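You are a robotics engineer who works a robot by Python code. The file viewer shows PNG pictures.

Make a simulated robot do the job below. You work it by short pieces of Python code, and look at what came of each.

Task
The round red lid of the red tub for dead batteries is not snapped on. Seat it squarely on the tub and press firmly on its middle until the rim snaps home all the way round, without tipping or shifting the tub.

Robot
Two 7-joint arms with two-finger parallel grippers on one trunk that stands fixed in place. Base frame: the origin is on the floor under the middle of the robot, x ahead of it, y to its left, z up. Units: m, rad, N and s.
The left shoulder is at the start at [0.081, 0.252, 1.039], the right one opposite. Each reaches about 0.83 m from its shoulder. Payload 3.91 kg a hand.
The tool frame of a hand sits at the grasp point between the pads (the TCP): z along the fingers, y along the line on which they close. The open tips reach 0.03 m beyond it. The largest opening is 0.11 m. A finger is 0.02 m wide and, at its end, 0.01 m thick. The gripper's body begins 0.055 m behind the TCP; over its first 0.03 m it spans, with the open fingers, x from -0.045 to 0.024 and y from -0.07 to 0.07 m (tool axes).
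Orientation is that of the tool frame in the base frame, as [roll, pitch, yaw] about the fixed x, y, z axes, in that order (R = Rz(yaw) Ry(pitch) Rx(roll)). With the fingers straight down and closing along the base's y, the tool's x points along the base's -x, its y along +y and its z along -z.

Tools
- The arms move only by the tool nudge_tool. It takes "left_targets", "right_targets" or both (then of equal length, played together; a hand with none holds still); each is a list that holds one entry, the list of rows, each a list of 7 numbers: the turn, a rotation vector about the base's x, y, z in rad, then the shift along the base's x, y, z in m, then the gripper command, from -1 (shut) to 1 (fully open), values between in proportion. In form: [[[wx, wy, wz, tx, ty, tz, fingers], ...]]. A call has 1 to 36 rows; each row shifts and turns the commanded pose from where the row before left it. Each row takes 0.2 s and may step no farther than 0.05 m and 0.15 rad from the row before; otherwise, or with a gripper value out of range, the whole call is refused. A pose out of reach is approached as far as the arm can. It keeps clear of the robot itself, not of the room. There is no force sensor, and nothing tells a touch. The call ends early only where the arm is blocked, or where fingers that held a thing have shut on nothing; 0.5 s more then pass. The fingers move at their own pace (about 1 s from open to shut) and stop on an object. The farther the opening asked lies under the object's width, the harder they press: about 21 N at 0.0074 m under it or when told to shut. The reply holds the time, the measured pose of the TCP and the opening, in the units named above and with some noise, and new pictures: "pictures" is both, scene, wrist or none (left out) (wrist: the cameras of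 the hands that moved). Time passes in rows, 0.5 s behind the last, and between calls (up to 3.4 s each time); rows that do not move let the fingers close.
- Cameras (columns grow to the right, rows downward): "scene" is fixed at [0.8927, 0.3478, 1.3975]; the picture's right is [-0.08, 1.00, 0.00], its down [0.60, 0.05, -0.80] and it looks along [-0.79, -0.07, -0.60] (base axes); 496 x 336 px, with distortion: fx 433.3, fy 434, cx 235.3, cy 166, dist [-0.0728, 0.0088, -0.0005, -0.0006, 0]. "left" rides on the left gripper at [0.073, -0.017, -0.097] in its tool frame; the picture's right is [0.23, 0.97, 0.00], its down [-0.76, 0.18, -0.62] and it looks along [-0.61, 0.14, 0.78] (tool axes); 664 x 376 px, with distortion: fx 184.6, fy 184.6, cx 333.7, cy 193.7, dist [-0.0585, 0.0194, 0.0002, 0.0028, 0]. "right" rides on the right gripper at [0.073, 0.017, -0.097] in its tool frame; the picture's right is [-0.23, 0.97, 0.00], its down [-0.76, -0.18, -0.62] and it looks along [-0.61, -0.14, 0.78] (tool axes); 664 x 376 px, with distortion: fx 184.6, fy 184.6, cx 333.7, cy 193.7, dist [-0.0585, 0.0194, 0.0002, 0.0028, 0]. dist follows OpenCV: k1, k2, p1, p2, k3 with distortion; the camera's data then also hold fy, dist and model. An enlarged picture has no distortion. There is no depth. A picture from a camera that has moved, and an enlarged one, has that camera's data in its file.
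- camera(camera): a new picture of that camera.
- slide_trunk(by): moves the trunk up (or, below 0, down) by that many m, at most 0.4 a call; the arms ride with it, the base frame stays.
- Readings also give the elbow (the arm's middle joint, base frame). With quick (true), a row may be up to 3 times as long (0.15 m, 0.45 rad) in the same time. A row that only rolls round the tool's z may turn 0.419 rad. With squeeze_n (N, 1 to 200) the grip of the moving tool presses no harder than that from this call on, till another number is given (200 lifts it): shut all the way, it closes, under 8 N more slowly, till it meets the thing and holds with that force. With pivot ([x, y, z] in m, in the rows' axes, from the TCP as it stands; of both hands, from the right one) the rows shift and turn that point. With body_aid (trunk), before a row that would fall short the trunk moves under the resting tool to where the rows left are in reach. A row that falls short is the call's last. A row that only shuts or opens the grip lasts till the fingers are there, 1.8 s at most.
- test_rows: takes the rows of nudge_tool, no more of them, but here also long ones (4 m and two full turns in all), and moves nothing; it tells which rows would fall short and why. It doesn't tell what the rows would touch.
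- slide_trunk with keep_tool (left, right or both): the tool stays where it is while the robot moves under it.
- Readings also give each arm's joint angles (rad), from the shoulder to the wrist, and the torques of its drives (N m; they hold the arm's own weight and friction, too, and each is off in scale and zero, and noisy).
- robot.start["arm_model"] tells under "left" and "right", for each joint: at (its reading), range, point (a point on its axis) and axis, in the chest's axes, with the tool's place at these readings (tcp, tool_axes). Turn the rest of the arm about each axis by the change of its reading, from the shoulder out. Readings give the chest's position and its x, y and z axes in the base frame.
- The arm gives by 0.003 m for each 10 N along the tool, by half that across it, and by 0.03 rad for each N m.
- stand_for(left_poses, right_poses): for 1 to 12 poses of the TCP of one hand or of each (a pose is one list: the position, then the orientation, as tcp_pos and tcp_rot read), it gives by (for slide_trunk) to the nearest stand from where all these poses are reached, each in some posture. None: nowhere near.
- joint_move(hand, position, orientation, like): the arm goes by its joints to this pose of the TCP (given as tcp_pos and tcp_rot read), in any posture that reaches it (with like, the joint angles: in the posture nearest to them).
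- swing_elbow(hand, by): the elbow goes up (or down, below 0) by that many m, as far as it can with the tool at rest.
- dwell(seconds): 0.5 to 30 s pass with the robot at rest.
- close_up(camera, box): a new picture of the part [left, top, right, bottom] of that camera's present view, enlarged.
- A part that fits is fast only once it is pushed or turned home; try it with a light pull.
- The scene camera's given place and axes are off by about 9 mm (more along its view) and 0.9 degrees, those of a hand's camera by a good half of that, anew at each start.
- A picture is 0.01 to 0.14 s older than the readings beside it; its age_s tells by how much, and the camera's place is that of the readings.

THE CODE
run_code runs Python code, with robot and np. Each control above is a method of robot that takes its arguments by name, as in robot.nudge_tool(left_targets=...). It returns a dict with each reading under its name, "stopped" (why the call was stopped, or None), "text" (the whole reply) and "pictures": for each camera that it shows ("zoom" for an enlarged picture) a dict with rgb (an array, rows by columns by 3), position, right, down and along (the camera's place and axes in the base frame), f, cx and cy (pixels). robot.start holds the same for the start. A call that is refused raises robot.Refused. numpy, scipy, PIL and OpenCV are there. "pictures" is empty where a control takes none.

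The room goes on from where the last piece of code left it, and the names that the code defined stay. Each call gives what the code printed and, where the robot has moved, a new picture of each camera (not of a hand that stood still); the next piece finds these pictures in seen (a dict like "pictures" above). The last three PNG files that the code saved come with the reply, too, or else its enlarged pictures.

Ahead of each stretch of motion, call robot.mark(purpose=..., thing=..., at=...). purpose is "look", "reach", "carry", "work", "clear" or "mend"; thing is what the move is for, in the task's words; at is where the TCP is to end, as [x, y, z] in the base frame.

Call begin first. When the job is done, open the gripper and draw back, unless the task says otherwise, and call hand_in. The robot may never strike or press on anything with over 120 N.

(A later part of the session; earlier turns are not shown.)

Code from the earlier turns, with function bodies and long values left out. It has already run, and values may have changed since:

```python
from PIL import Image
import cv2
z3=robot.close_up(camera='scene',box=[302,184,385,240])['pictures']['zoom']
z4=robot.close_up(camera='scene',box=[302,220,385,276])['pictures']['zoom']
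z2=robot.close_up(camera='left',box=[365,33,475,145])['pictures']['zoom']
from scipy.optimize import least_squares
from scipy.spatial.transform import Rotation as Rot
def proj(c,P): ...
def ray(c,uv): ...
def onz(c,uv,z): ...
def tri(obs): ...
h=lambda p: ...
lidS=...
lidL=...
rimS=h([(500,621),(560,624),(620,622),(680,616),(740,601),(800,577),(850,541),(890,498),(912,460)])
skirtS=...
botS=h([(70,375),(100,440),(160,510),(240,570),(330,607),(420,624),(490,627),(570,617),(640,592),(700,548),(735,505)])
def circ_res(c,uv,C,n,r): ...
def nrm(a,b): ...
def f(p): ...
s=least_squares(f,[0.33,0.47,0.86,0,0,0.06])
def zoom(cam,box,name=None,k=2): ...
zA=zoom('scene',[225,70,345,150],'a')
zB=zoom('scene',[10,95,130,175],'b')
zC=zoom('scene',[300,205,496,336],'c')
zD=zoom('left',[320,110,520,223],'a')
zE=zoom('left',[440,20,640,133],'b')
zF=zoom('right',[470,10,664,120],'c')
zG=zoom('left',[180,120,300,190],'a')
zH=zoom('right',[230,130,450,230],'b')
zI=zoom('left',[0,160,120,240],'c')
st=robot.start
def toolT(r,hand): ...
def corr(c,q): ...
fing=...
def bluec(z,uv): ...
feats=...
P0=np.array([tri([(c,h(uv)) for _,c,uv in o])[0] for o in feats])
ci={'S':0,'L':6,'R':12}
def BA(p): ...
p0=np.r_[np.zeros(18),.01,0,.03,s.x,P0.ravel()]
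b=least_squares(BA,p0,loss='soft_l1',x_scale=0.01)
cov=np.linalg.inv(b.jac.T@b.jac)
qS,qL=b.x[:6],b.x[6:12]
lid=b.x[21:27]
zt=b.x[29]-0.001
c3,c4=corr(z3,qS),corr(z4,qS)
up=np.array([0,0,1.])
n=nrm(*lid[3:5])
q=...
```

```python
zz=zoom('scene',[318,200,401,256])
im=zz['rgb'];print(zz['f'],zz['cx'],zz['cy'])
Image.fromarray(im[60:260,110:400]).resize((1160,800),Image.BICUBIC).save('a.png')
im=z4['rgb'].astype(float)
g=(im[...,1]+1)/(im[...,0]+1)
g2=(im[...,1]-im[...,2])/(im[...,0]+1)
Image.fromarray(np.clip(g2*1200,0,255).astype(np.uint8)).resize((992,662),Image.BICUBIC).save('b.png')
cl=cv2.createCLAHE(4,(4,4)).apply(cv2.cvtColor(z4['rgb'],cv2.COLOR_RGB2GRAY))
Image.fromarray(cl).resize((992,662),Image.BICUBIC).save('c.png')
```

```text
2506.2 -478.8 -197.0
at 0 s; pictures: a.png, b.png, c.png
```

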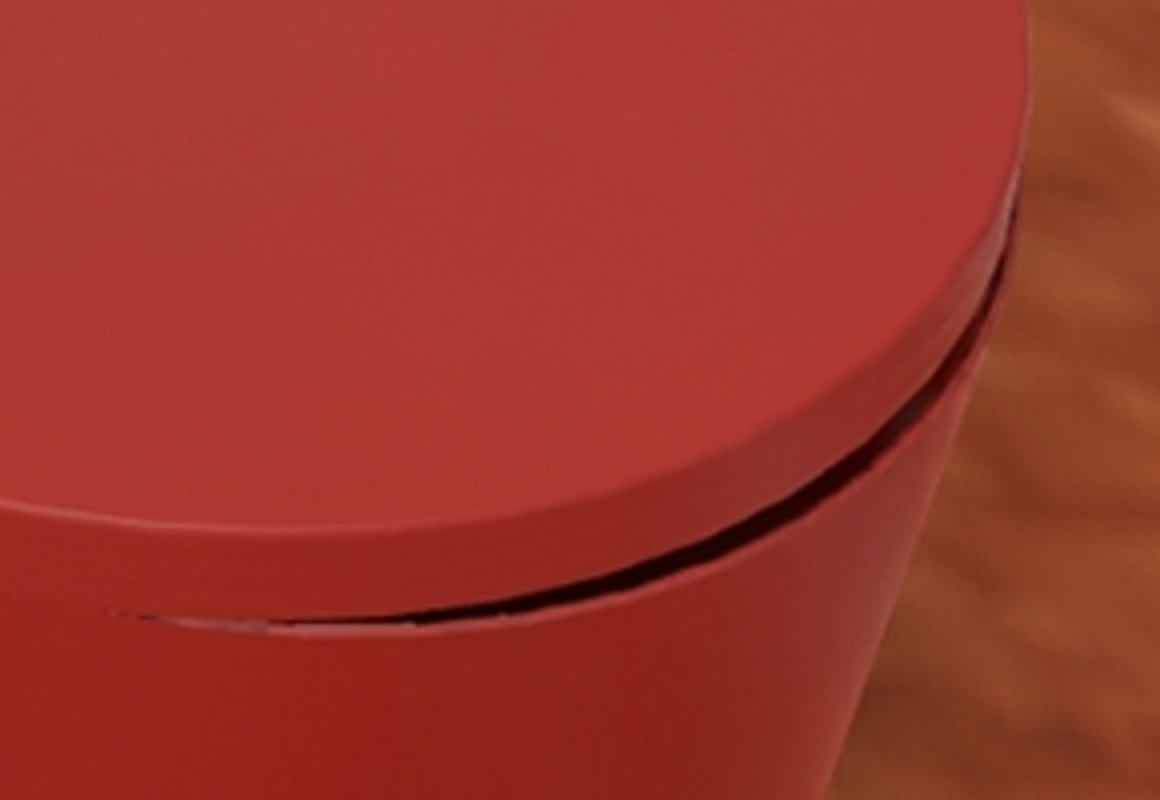

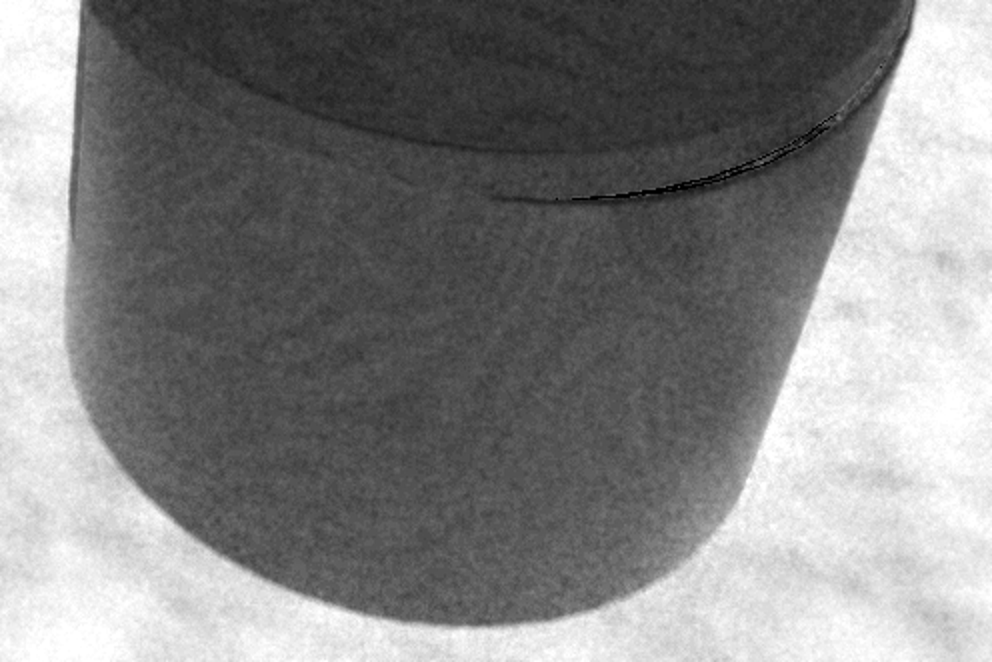

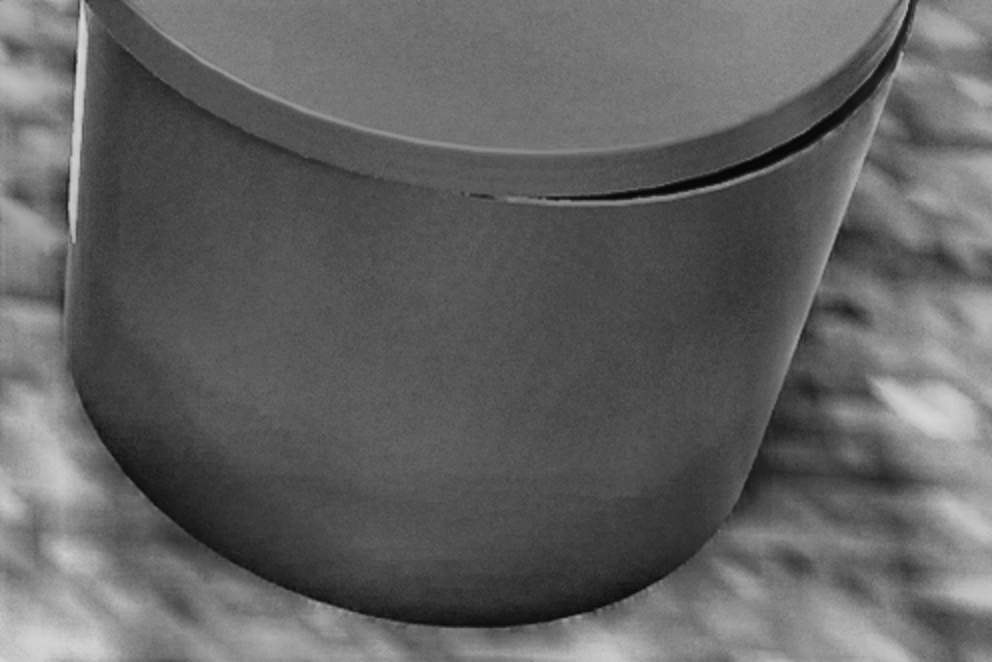

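```python
czz=corr(zz,qS);c2=corr(z2,qL)
rim2=(np.array([(200,629),(300,637),(400,637),(500,626),(600,606),(700,573),(800,525),(880,472),(950,395),(1000,295)])+.5)/4-.5+[110,60]
sk2=(np.array([(130,612),(280,620),(400,613),(500,599),(600,575),(700,541),(790,496),(870,440),(940,365),(990,275)])+.5)/4-.5+[110,60]
sk4=h([(110,37),(160,80),(230,124),(305,157),(380,179)])
sil=h([(67,270),(65,320),(897,70),(865,160),(830,255),(795,350),(760,445)])
botL=h([(333,400),(345,322),(380,243),(440,178),(340,455)])
def silres(c,uv,p):
    out=[]
    zs=np.linspace(zt-.01,p[4]+.01,300)
    for d in ray(c,uv):
        P=c['position']+d*((zs-c['position'][2])/d[2])[:,None]
        out.append(np.min(np.linalg.norm(P[:,:2]-p[:2],axis=1)-(p[2]+(p[3]-p[2])*(zs-zt)/(p[4]-zt))))
    return np.array(out)
def ft(p):
    return np.r_[circ_res(c4,botS,np.r_[p[:2],zt+p[5]],up,p[2]),circ_res(c2,botL,np.r_[p[:2],zt+p[5]],up,p[2]),circ_res(czz,rim2,np.r_[p[:2],p[4]],up,p[3]),silres(c4,sil,p),p[5]*.1]
q=least_squares(ft,[.299,.494,.06,.067,.853,0],x_scale=.01);print(q.x,q.fun*1000);tub=q.x
def fl(p):
    n=nrm(p[3],p[4])
    return np.r_[circ_res(c3,lidS,p[:3],n,p[5]),circ_res(c2,lidL,p[:3],n,p[5]),circ_res(czz,sk2,p[:3]-n*p[6],n,p[5]+.0004),circ_res(c4,sk4,p[:3]-n*p[6],n,p[5]+.0004)]
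q=least_squares(fl,np.r_[lid,.009],x_scale=.01);print(q.x,q.fun*1000);lid2=q.x
for uv in (rim2,sk2):
    P=onz(czz,uv,tub[4]);d=P[:,:2]-tub[:2];print(np.degrees(np.arctan2(d[:,1],d[:,0])),np.linalg.norm(d,axis=1))
```

```text
[ 0.2995  0.4949  0.0594  0.0652  0.8511 -0.0002] [ 0.5866  0.2871  0.0166  0.5019  0.209  -0.2857 -0.2733 -0.1094  0.002  -0.1883  0.055  -0.5284 -0.7339 -0.0913 -0.2588 -0.2758  0.3078  0.2308
  0.1818 -0.0713 -0.1974 -0.3566 -0.3436 -0.0757 -0.1479 -0.2462  0.389   0.2132  0.225   0.3337  0.2756  0.2155  0.1528 -0.0208]
[ 0.2954  0.491   0.8579 -0.0494 -0.0465  0.0687  0.0091] [ 0.3971  0.012   0.0593 -0.1388 -0.2058 -0.2075  0.0407  0.1783 -0.1393 -0.0333  0.0511  0.1031 -0.0378 -0.0736 -0.0768  0.0501  0.2875  0.7703
  0.7866  0.4144  0.2164 -0.2961 -0.4032 -0.7004 -0.8956 -0.6034  0.1741  0.2234  0.0309 -0.1541 -0.2439 -0.0639  0.5475  0.3543  0.042  -0.2301
 -0.1933  0.1137  0.3841  0.3985 -0.1062 -0.4093 -0.139  -0.1417 -0.164   0.2674  0.09    0.2393 -0.2203 -0.1951 -0.3115 -0.3134 -0.3608 -0.2519
 -0.2442 -0.2271 -0.3811 -0.5289  0.877   0.5799  0.457   0.3611  0.1843]
[-5.3681  1.1399  7.7568 14.6773 21.9824 29.9796 38.9622 47.2323 57.0598 68.3877] [0.0655 0.0654 0.0654 0.0651 0.065  0.0648 0.0649 0.0651 0.065  0.0649]
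[-9.9515  0.0062  8.3529 15.673  23.5063 31.9498 40.5272 49.3957 59.4267 70.0861] [0.0649 0.0638 0.0629 0.0625 0.0622 0.0622 0.0623 0.0627 0.0632 0.0638]
at 0 s; pictures: none, as the robot has not moved
```

```python
ang=np.radians(41);u=np.array([np.cos(ang),np.sin(ang),0])
C=np.r_[tub[:2],0]
pre=C-u*0.0925+[0,0,0.874]
p0=np.array(st['left_tcp_pos'])
ss=lambda t:(lambda t:t*t*(3-2*t))(np.clip(t,0,1))
N=13;t=np.arange(N+1)/N
P=np.c_[p0[:2]+np.outer(ss(t/0.72),(pre-p0)[:2]),p0[2]+ss(t)*(pre-p0)[2]]
Y=ss(t/0.8)*ang
rows=[[0,0,float(a),*map(float,d),-1] for a,d in zip(np.diff(Y),np.diff(P,axis=0))]
extra=[[0,0,0,*(u*0.014),-1],[0,0,0,0,0,0.03,-1],[0,0,0,*(u*0.079),-1],[0,0,0,0,0,-0.045,-1]]
tr=robot.test_rows(left_targets=[rows+extra]);print(tr['text'])
```

```text
left hand would fall short: row 9, 10, 11, 12, 13, 14 (row 9: joint 4 at its end (1 is at the shoulder); short by 0.023 m and 0.07 rad; another posture of the arm reaches the last pose; with body_aid the robot looks for a place from which the rows are in reach)
at 0 s; pictures: scene
```

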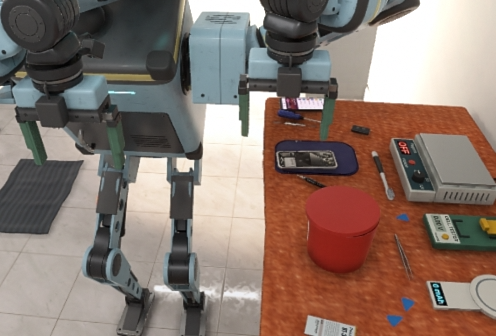

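```python
rot=list(map(float,(Rot.from_rotvec([0,0,ang])*Rot.from_euler('xyz',[np.pi,0,np.pi])).as_euler('xyz')))
poses=[[*map(float,p),*rot] for p in (pre+[0,0,.04],pre,pre+u*.014,pre+u*.014+[0,0,.03],C+[0,0,.905],C+[0,0,.86])]
print(robot.stand_for(left_poses=poses)['text'])
am=st['arm_model']['left']
def fk(q,rd):
    T=np.eye(4);pts=[];axs=[]
    for i in range(7):
        a=np.array(am['axis'][i]);p=np.array(am['point'][i]);a=a/np.linalg.norm(a)
        pts.append(T[:3,:3]@p+T[:3,3]);axs.append(T[:3,:3]@a)
        Rm=Rot.from_rotvec(a*(q[i]-am['at'][i])).as_matrix();M=np.eye(4);M[:3,:3]=Rm;M[:3,3]=p-Rm@p;T=T@M
    A=np.array(rd['chest axes']).T;c=np.array(rd['chest position'])
    return c+A@(T[:3,:3]@am['tcp']+T[:3,3]),A@T[:3,:3]@np.array(am['tool_axes']).T,c+np.array(pts)@A.T,np.array(axs)@A.T
q=np.array(st['left_joint angles']);print(fk(q,st))
R0=Rot.from_euler('xyz',[np.pi,0,np.pi])
def ik(q,p,Rr,rd):
    def f(x):
        a,b_,_,_=fk(x,rd);return np.r_[(a-p)*10,(Rot.from_matrix(b_)*Rr.inv()).as_rotvec(),(x-q)*.01]
    s=least_squares(f,q);return s.x
for dz in (0,.05,.1,.15,.2):
    q=np.array(st['left_joint angles'])
    for i,(p,y) in enumerate(zip(P,Y)):
        q=ik(q,p-[0,0,dz*i/N],Rot.from_rotvec([0,0,y])*R0,st)
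    print(dz,q, ik(q,C+[0,0,.88-dz],Rot.from_rotvec([0,0,y])*R0,st))
```

```text
by: -0.2
(array([0.3395, 0.3714, 1.0728]), array([[-1.    ,  0.0002,  0.0004],
       [ 0.0001,  1.    , -0.0014],
       [-0.0004, -0.0014, -1.    ]]), array([[0.08  , 0.1833, 1.0392],
       [0.08  , 0.2533, 1.0392],
       [0.0765, 0.3432, 1.0824],
       [0.0947, 0.5476, 1.1967],
       [0.1819, 0.5049, 1.2303],
       [0.3395, 0.3717, 1.2628],
       [0.3395, 0.3716, 1.2078]]), array([[ 0.    , -1.    ,  0.    ],
       [ 0.9969,  0.    ,  0.0788],
       [ 0.0341, -0.9012, -0.4319],
       [ 0.4915,  0.3915, -0.7779],
       [-0.7544,  0.6376, -0.1559],
       [ 0.6455,  0.7637, -0.0008],
       [-0.0004,  0.0014,  1.    ]]))
0 [ 0.4446  0.7424  0.8481  2.5807 -1.6473  2.5591 -1.8953] [ 0.4848  0.9209  0.7184  2.261  -1.8371  2.384  -2.131 ]
0.05 [ 0.2219  0.6681  0.8227  2.5805 -1.917   2.3714 -2.107 ] [ 0.3455  0.8515  0.7028  2.2642 -1.9776  2.2552 -2.2269]
0.1 [ 0.0601  0.611   0.7441  2.5454 -2.1136  2.174  -2.2266] [ 0.2418  0.7929  0.6529  2.2399 -2.1004  2.1163 -2.3   ]
0.15 [-0.0411  0.5712  0.6397  2.4787 -2.2653  1.9909 -2.2975] [ 0.1748  0.7429  0.5809  2.189  -2.2085  1.9779 -2.3578]
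0.2 [-0.0933  0.5455  0.53    2.3855 -2.3828  1.8252 -2.3424] [ 0.1388  0.7017  0.4978  2.1133 -2.3008  1.8419 -2.4043]
at 0 s; pictures: scene
```

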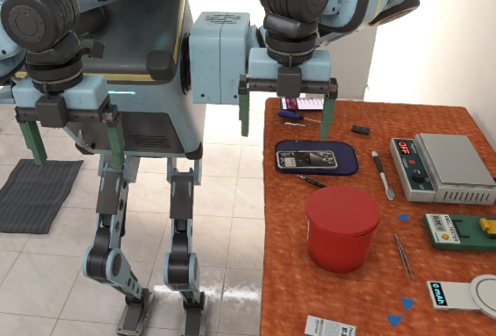

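```python
v=np.array([-u[1],u[0],0])
Rv=Rot.from_rotvec([0,0,ang])*R0
def mkrows(Ps,Rs,g=-1):
    return [[*map(float,(Rs[i+1]*Rs[i].inv()).as_rotvec()),*map(float,Ps[i+1]-Ps[i]),g] for i in range(len(Ps)-1)]
def slerp(Ra,Rb,s): return Rot.from_rotvec((Rb*Ra.inv()).as_rotvec()*s)*Ra
def plan(phi):
    Rp=Rot.from_rotvec(-u*phi)*Rv
    zt_=Rp.as_matrix()[:,2]
    con=C-u*0.0925+[0,0,0.848]   # point on the finger axis 8 mm above the tips, level with the lid's skirt
    pre=con-zt_*0.022
    N=13;t=np.arange(N+1)/N
    P=np.c_[p0[:2]+np.outer(ss(t/0.78),(pre-p0)[:2]),p0[2]+ss(t)*(pre-p0)[2]]
    Rs=[slerp(R0,Rp,s_) for s_ in ss(t/0.78)]
    return pre,Rp,P,Rs
for deg in (18,22,26,30):
    pre,Rp,P,Rs=plan(np.radians(deg))
    P2=list(P)+[pre+u*.014,pre+u*.012+[0,0,.035],C+[0,0,.905],C+[0,0,.86]];R2=Rs+[Rp,Rp,Rv,Rv]
    print(deg,pre,Rp.as_matrix()[:,2],robot.test_rows(left_targets=[mkrows(P2,R2)])['text'])
```

```text
18 [0.2252 0.4393 0.8689] [ 0.2027 -0.2332 -0.9511] every row is in reach
22 [0.2243 0.4404 0.8684] [ 0.2458 -0.2827 -0.9272] every row is in reach
26 [0.2234 0.4414 0.8678] [ 0.2876 -0.3308 -0.8988] every row is in reach
30 [0.2225 0.4425 0.8671] [ 0.328  -0.3774 -0.866 ] every row is in reach
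at 0 s; pictures: scene
```

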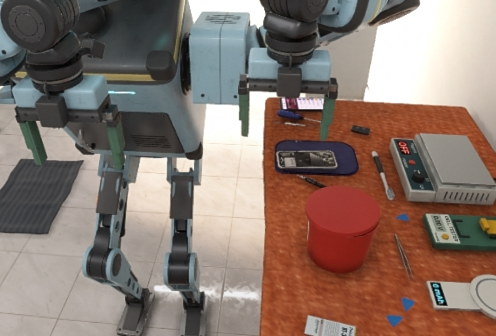

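```python
pre,Rp,P,Rs=plan(np.radians(22))
rows=mkrows(P,Rs)
print(np.linalg.norm(np.array(rows)[:,:3],axis=1).max(),np.linalg.norm(np.array(rows)[:,3:6],axis=1).max())
robot.mark(purpose='reach',thing='round red lid',at=list(map(float,pre)))
r=robot.nudge_tool(left_targets=[rows]);print(r['text']);print(pre,Rp.as_euler('xyz'))
cmdP,cmdR=pre.copy(),Rp
y3=zoom('scene',[290,175,390,242],'a');y2=zoom('left',[230,130,480,290],'b')
```

```text
0.11830398409396263 0.03051594864629488
clock: 3.5
left_tcp_pos: [0.2234, 0.4408, 0.8692]
left_tcp_rot: [-2.758, 0.001, -2.426]
left_finger_gap: 0.0001
left_joint angles: [1.681, 2.386, -1.363, 2.496, -1.152, 0.955, -2.447]
left_joint torques: [-2.74, 6.84, 5.94, -1.81, 0.36, -0.16, 0.02]
left_elbow: [-0.1143, 0.5028, 1.1477]
right_tcp_pos: [0.4264, 0.0731, 1.0641]
right_tcp_rot: [-3.141, 0.0, 3.141]
right_finger_gap: 0.1099
right_joint angles: [2.471, -0.021, -1.276, 1.445, -1.279, 1.881, -1.581]
right_joint torques: [15.66, 1.99, 6.76, -1.88, -0.07, -0.08, -0.26]
right_elbow: [0.3931, -0.2158, 1.1516]
left joints allow a turn about the tool's z of: [0.698, -5.934]
trunk travel left (down, up): [-0.3, 0.214]
chest position: [0.0639, -0.0006, 1.0501]
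chest axes: [[0.8333, 0.0, -0.5528], [0.0, 1.0, 0.0], [0.5528, 0.0, 0.8333]]
[0.2243 0.4404 0.8684] [-2.7576 -0.     -2.426 ]
at 4 s; pictures: scene, left, a.png, b.png
```

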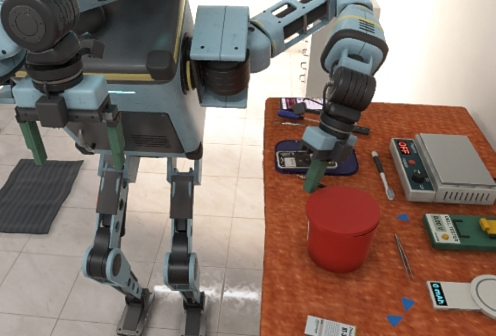

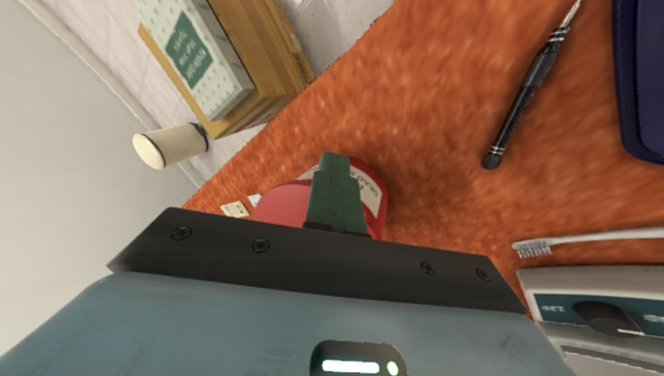

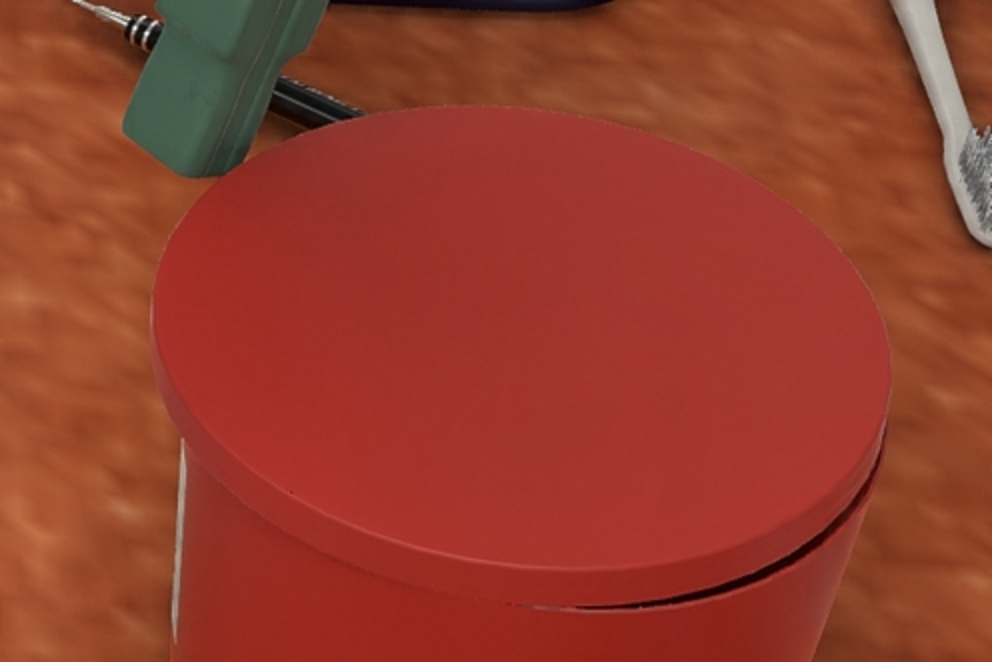

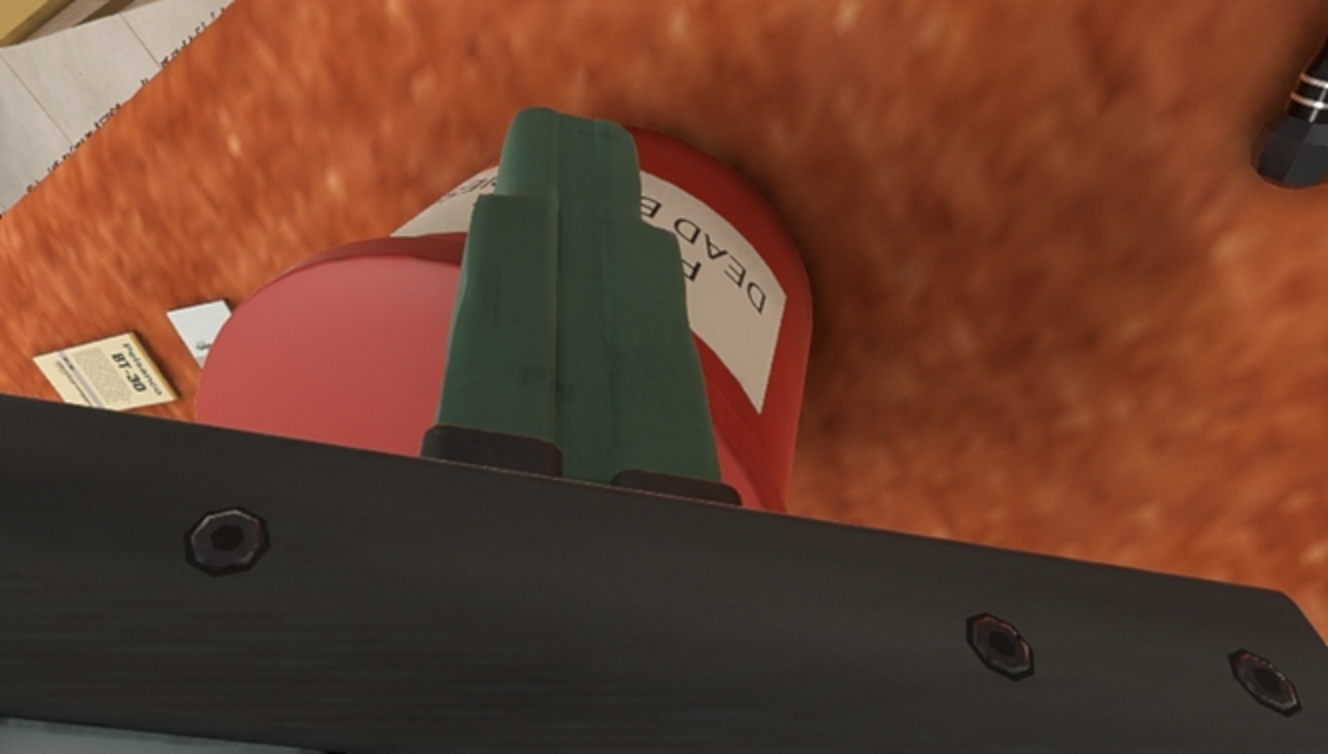

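```python
def circle(Cc,n,r_,k=90):
    a=np.cross(n,[0,1,0]);a/=np.linalg.norm(a);b_=np.cross(n,a);th=np.linspace(0,2*np.pi,k)
    return Cc+r_*(np.outer(np.cos(th),a)+np.outer(np.sin(th),b_))
def overlay(z,qq,sets,name):
    c=corr(z,qq);im=cv2.resize(z['rgb'],None,fx=2,fy=2,interpolation=cv2.INTER_CUBIC)
    for Pp,col in sets:
        for x in (proj(c,Pp)+.5)*2-.5:
            if np.all(np.abs(x)<5000): cv2.circle(im,(int(round(x[0])),int(round(x[1]))),2,col,-1)
    Image.fromarray(im).save(name+'.png')
def fingerpts(rd):
    t,Rm=toolT(rd,'left')
    return np.array([t+Rm@[sx*.0096,sy,z_] for sx in(-1,1) for sy,z_ in ((0,.03),(0,.02),(0,.01),(0,0),(.009,.03),(-.009,.03))])
n=nrm(*lid2[3:5])
sets=[(circle(lid2[:3],n,lid2[5]),(0,255,255)),(circle(lid2[:3]-n*lid2[6],n,lid2[5]),(0,0,255)),(circle(C+[0,0,zt],up,tub[2]),(255,255,0)),(fingerpts(r),(255,255,255))]
overlay(y3,qS,sets,'a');overlay(y2,qL,sets,'b')
```

```text
at 4 s; pictures: a.png, b.png
```

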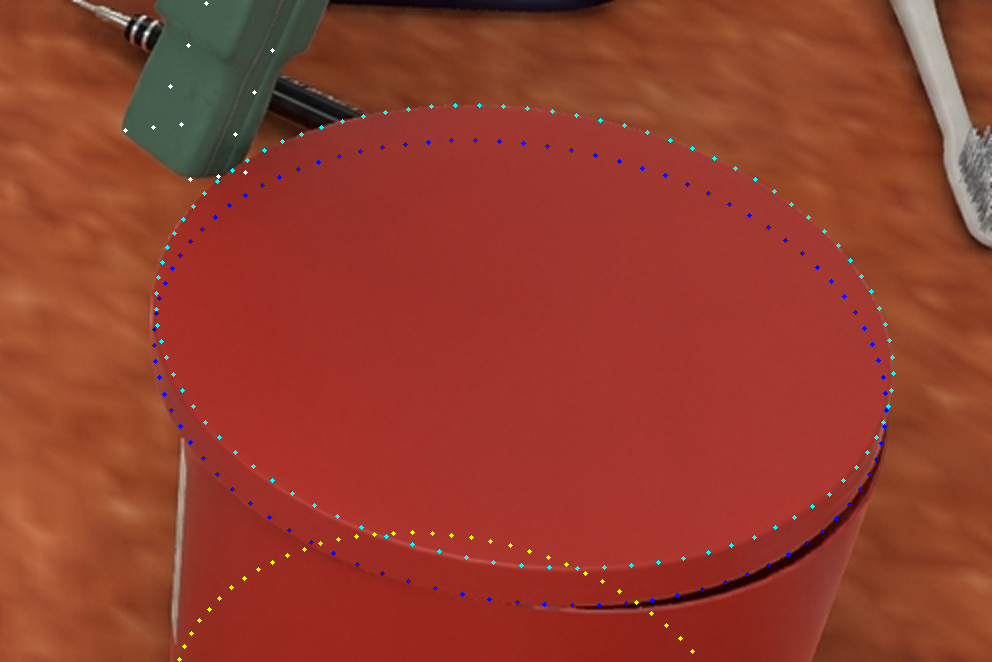

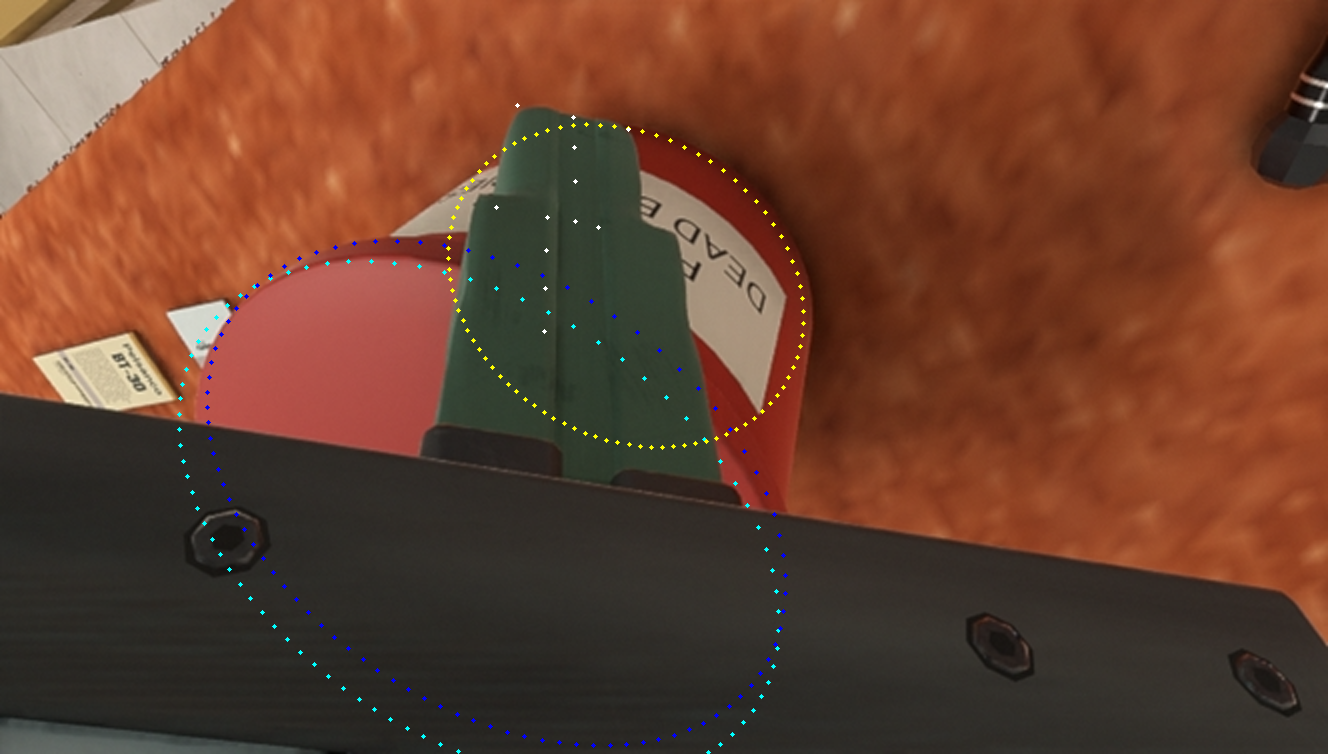

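```python
steps=[.003,.003,.0025,.002,.0015,.001,.0005]
tgt=cmdP+u*sum(steps)
robot.mark(purpose='work',thing='round red lid',at=list(map(float,tgt)))
r=robot.nudge_tool(left_targets=[[[0,0,0,*map(float,u*d),-1] for d in steps]]);print(r['text'],tgt)
cmdP=tgt
y3=zoom('scene',[290,175,390,242],'a');y4=zoom('scene',[302,220,385,276]);y2=zoom('left',[230,130,480,290])
sets=[(circle(C+[0,0,.858],up,lid2[5]),(0,255,255)),(circle(C+[0,0,zt],up,tub[2]),(255,255,0))]
overlay(y3,qS,sets,'b');overlay(y4,qS,sets,'c')
```

```text
clock: 5.2
left_tcp_pos: [0.2322, 0.4508, 0.8689]
left_tcp_rot: [-2.758, 0.001, -2.426]
left_finger_gap: 0.0001
left_joint angles: [1.672, 2.347, -1.353, 2.454, -1.15, 0.96, -2.447]
left_joint torques: [-2.19, 6.45, 6.5, -2.44, 0.42, -0.05, 0.02]
left_elbow: [-0.1038, 0.5106, 1.1437]
right_tcp_pos: [0.4264, 0.0731, 1.0641]
right_tcp_rot: [-3.141, 0.0, 3.141]
right_finger_gap: 0.1099
right_joint angles: [2.471, -0.021, -1.276, 1.445, -1.279, 1.883, -1.581]
right_joint torques: [15.93, 2.36, 6.88, -2.76, -0.15, -0.11, -0.23]
right_elbow: [0.3931, -0.2158, 1.1516]
left joints allow a turn about the tool's z of: [0.524, -6.109]
trunk travel left (down, up): [-0.3, 0.214]
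chest position: [0.0639, -0.0006, 1.0501]
chest axes: [[0.8333, 0.0, -0.5528], [0.0, 1.0, 0.0], [0.5528, 0.0, 0.8333]] [0.2345 0.4492 0.8684]
at 5 s; pictures: scene, left, a.png, b.png, c.png
```

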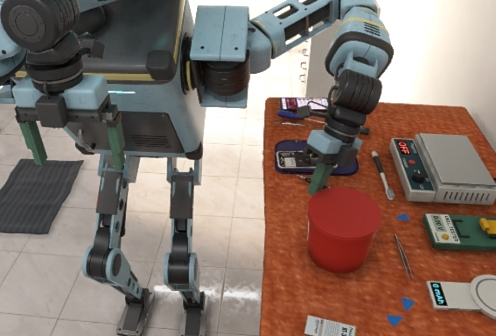

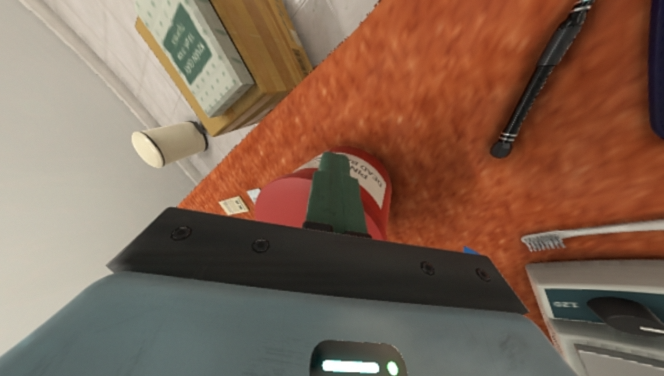

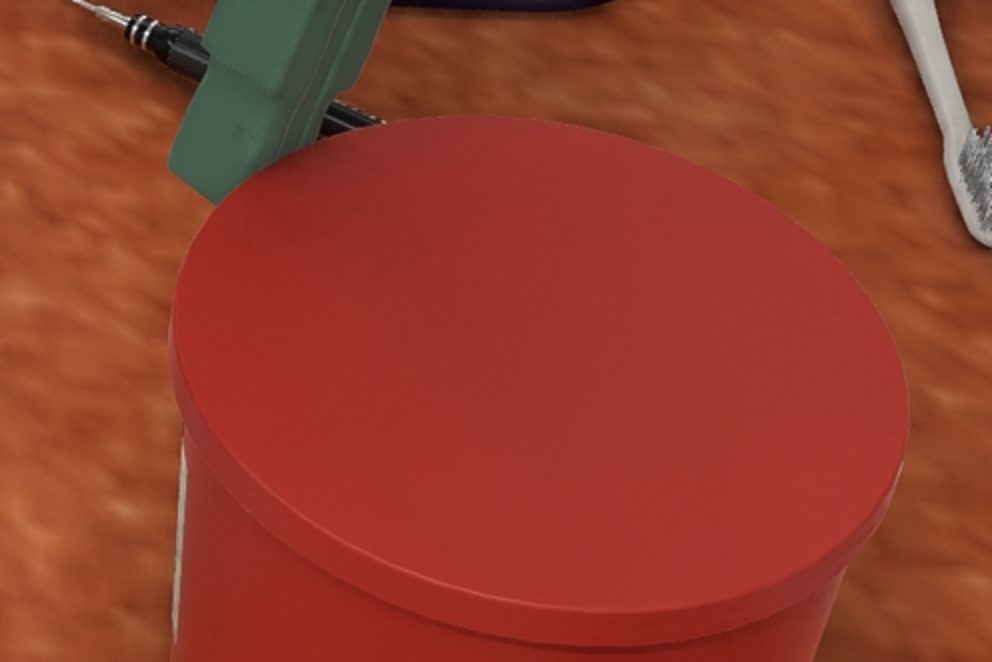

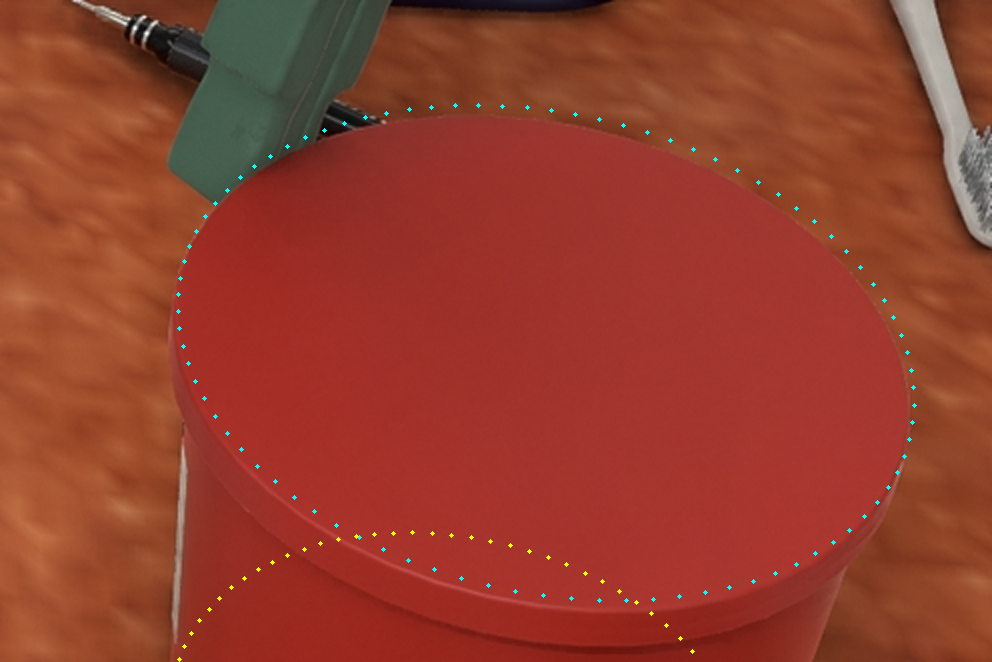

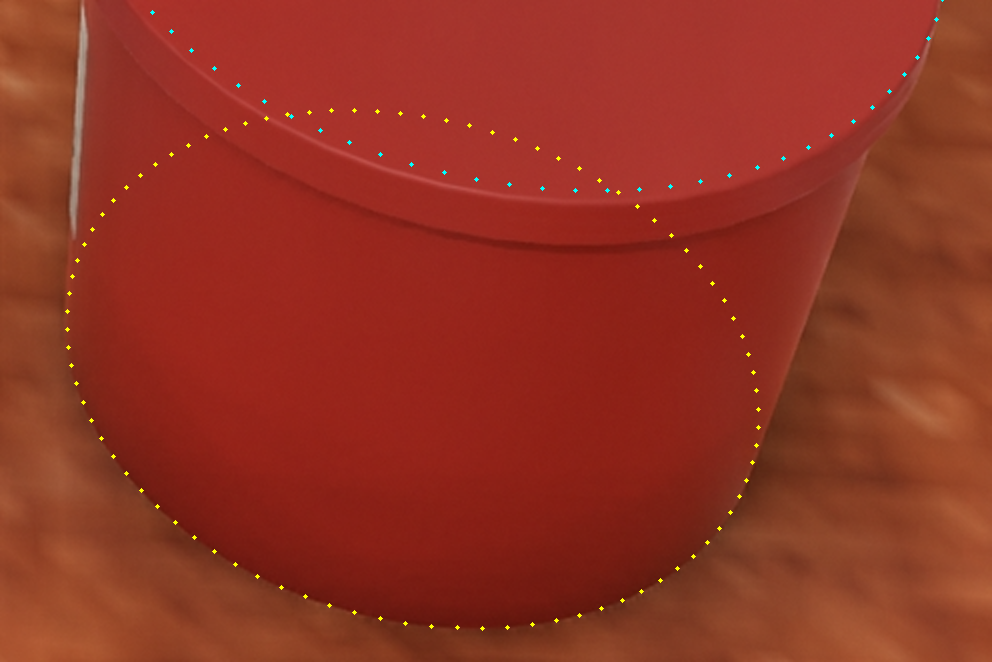

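```python
ref=zoom('scene',[302,184,385,240],'a');ref4=y4
top2=h([(174,315),(190,245),(230,192),(300,149),(385,123),(480,115),(570,123),(660,146),(750,188),(830,248),(885,318),(909,400),(895,480),(850,538),(790,578),(700,604),(610,611),(520,602),(430,578),(340,535),(260,473),(200,396)])
cy3=corr(y3,qS)
q=least_squares(lambda p:circ_res(cy3,top2,p[:3],nrm(p[3],p[4]),lid2[5]),[.3,.495,.855,0,0]);print(q.x,np.std(q.fun))
q=least_squares(lambda p:circ_res(cy3,top2,p[:3],up,lid2[5]),[.3,.495,.855]);print(q.x,np.std(q.fun))
from scipy.interpolate import PchipInterpolator
hov=np.array([0.2995,0.4942,0.893])
tk=[0,.14,.36,.68,1]
K=np.array([cmdP,cmdP-u*.003+[0,0,.006],cmdP-u*.001+[0,0,.032],(cmdP*.3+hov*.7)*[1,1,0]+[0,0,.908],hov])
N=11;t=np.arange(N+1)/N
P=PchipInterpolator(tk,K)(t);Rs=[slerp(Rp,Rv,s_) for s_ in ss((t-.3)/.65)]
rows=mkrows(list(P),Rs);print(np.array(rows));print(np.c_[(P-C)@u,P[:,2]])
print(robot.test_rows(left_targets=[rows+[[0,0,0,0,0,-.035,-1]]])['text'])
```

```text
[0.2998 0.4949 0.8558 0.0002 0.0077] 0.0003198041205369064
[0.2993 0.495  0.8554] 0.00038305267572057475
[[ 0.      0.      0.     -0.0019 -0.0017  0.0032 -1.    ]
 [ 0.      0.      0.     -0.0003 -0.0003  0.0067 -1.    ]
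 [ 0.      0.      0.      0.0005  0.0005  0.0131 -1.    ]
 [ 0.0078  0.0068 -0.      0.001   0.0008  0.0092 -1.    ]
 [ 0.0336  0.0292  0.      0.0086  0.006   0.0034 -1.    ]
 [ 0.0514  0.0447  0.      0.0165  0.0114  0.0025 -1.    ]
 [ 0.0597  0.0519 -0.      0.0161  0.0111  0.0014 -1.    ]
 [ 0.0585  0.0509  0.      0.0091  0.0063 -0.0002 -1.    ]
 [ 0.0478  0.0416 -0.      0.007   0.0048 -0.0028 -1.    ]
 [ 0.0276  0.024   0.      0.0054  0.0038 -0.005  -1.    ]
 [ 0.0033  0.0029  0.      0.0031  0.0022 -0.0068 -1.    ]]
[[-0.079   0.8684]
 [-0.0815  0.8716]
 [-0.0819  0.8783]
 [-0.0812  0.8913]
 [-0.0799  0.9005]
 [-0.0695  0.9039]
 [-0.0495  0.9065]
 [-0.0301  0.9078]
 [-0.0192  0.9076]
 [-0.0108  0.9048]
 [-0.0042  0.8998]
 [-0.0004  0.893 ]]
every row is in reach
at 5 s; pictures: scene, a.png
```

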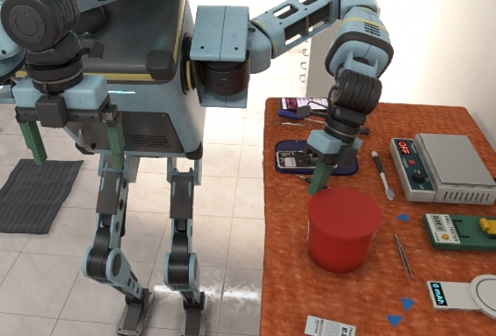

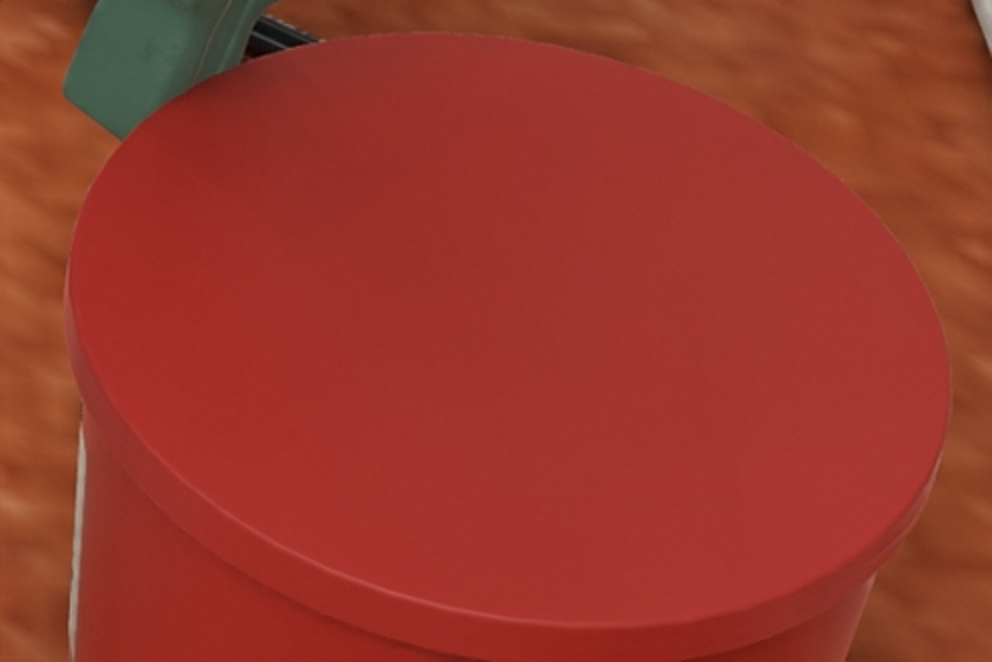

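```python
robot.mark(purpose='reach',thing='middle of the round red lid',at=list(map(float,hov)))
r=robot.nudge_tool(left_targets=[rows]);print(r['text'])
cmdP,cmdR=hov.copy(),Rv;rh=r
ref=zoom('scene',[302,184,385,240],'a');ref4=zoom('scene',[302,220,385,276]);y2=zoom('left',[180,50,500,250])
sets=[(circle(C+[0,0,.8555],up,lid2[5]),(0,255,255)),(circle(C+[0,0,.8555],up,.001),(0,255,255)),(circle(C+[0,0,zt],up,tub[2]),(255,255,0)),(fingerpts(r),(255,255,255))]
overlay(ref,qS,sets,'b');overlay(y2,qL,sets,'c')
```

```text
clock: 7.9
left_tcp_pos: [0.2993, 0.4951, 0.8917]
left_tcp_rot: [3.141, -0.002, -2.423]
left_finger_gap: 0.0001
left_joint angles: [1.321, 2.049, -0.843, 2.253, -1.323, 1.319, -2.119]
left_joint torques: [3.41, 11.96, 7.22, -2.88, 0.3, 0.21, -0.02]
left_elbow: [0.0049, 0.5584, 1.1493]
right_tcp_pos: [0.4265, 0.0731, 1.0641]
right_tcp_rot: [-3.141, 0.0, 3.141]
right_finger_gap: 0.1099
right_joint angles: [2.471, -0.021, -1.276, 1.445, -1.279, 1.883, -1.581]
right_joint torques: [15.62, 2.44, 7.01, -2.29, -0.12, -0.03, -0.23]
right_elbow: [0.3931, -0.2158, 1.1516]
left joints allow a turn about the tool's z of: [0.873, -5.411]
trunk travel left (down, up): [-0.3, 0.214]
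chest position: [0.0639, -0.0006, 1.0501]
chest axes: [[0.8333, 0.0, -0.5528], [0.0, 1.0, 0.0], [0.5528, 0.0, 0.8333]]
at 8 s; pictures: scene, left, a.png, b.png, c.png
```

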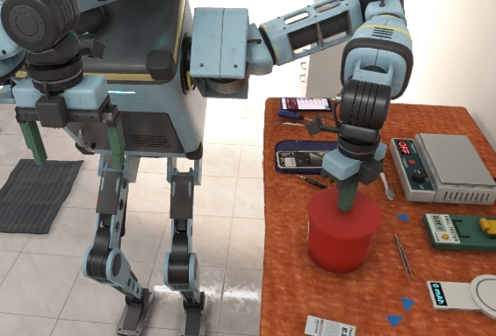

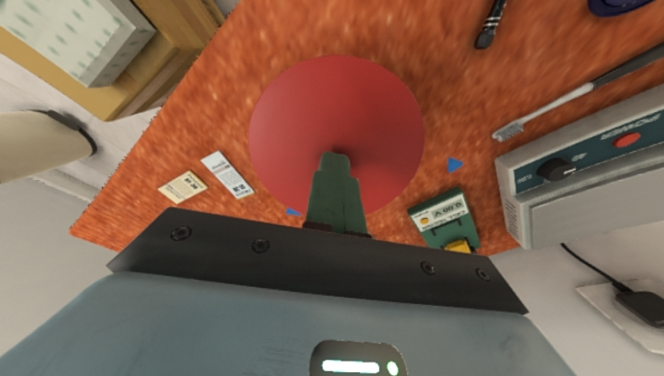

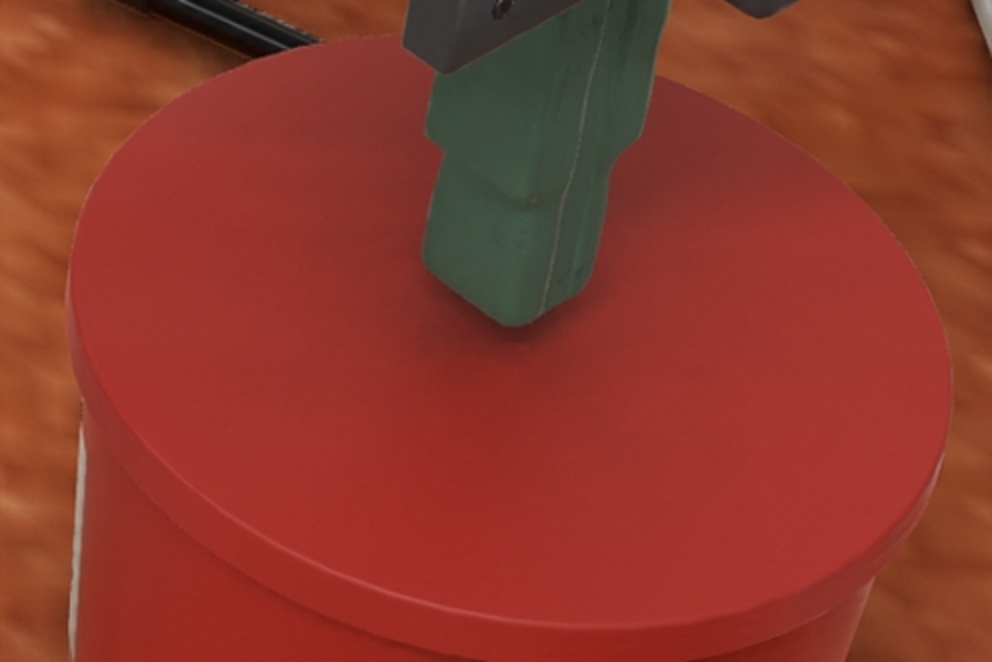

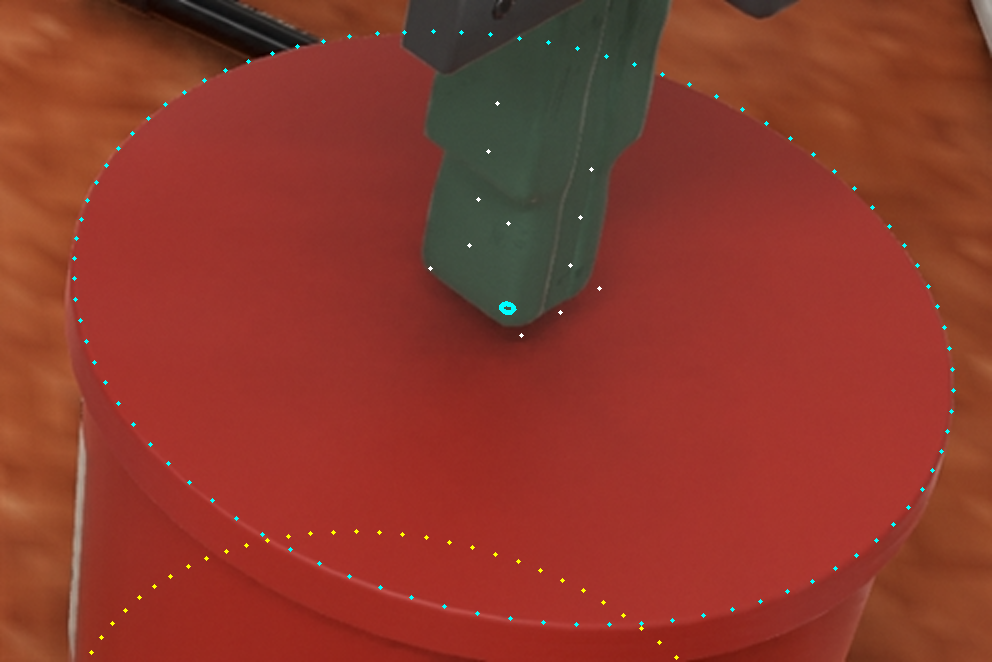

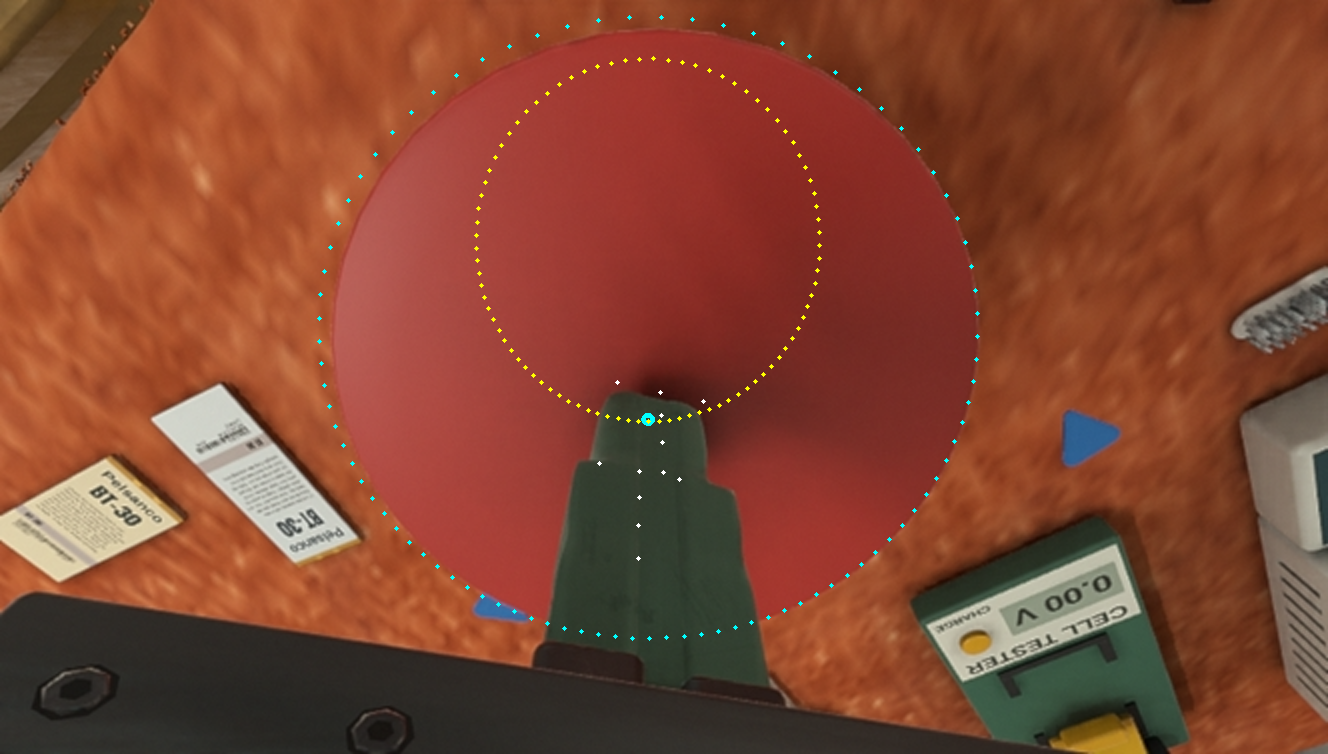

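```python
def force(r,r0):
    q=np.array(r['left_joint angles']);p,_,pts,axs=fk(q,r)
    J=np.cross(axs,p-[0,0,.03]-pts);dt=np.array(r['left_joint torques'])-r0['left_joint torques']
    return np.linalg.lstsq(J,dt,rcond=None)[0]
steps=[.003,.0025,.002,.002,.002,.002,.002,.002,.002,.002,.0015,.001]
tgt=cmdP-[0,0,sum(steps)]
robot.mark(purpose='work',thing='middle of the round red lid',at=[float(cmdP[0]),float(cmdP[1]),0.882])
r=robot.nudge_tool(left_targets=[[[0,0,0,0,0,-d,-1] for d in steps]]);print(r['text'],r['stopped'],tgt,force(r,rh))
cmdP=tgt
n3=zoom('scene',[302,184,385,240],'a');n4=zoom('scene',[302,220,385,276])
overlay(n3,qS,sets[:1],'b');overlay(n4,qS,sets[:3],'c')
```

```text
clock: 10.4
left_tcp_pos: [0.2991, 0.4951, 0.8821]
left_tcp_rot: [-3.14, 0.008, -2.424]
left_finger_gap: 0.0001
left_joint angles: [1.309, 2.044, -0.871, 2.257, -1.353, 1.285, -2.112]
left_joint torques: [-3.61, 4.15, -1.7, -0.83, 0.04, -0.54, 0.02]
left_elbow: [0.0048, 0.5587, 1.15]
right_tcp_pos: [0.4239, 0.0721, 1.0632]
right_tcp_rot: [3.14, 0.002, 3.141]
right_finger_gap: 0.1099
right_joint angles: [2.471, -0.021, -1.276, 1.445, -1.279, 1.881, -1.581]
right_joint torques: [15.25, 2.39, 6.68, -2.02, -0.11, -0.07, -0.26]
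right_elbow: [0.3931, -0.2158, 1.1516]
left joints allow a turn about the tool's z of: [0.873, -5.585]
trunk travel left (down, up): [-0.3, 0.214]
chest position: [0.0616, -0.0004, 1.0508]
chest axes: [[0.8341, 0.001, -0.5515], [0.0, 1.0, 0.0018], [0.5515, -0.0015, 0.8341]] None [0.2995 0.4942 0.869 ] [  4.8129  -0.1638 -37.2511]
at 10 s; pictures: scene, left, a.png, b.png, c.png
```

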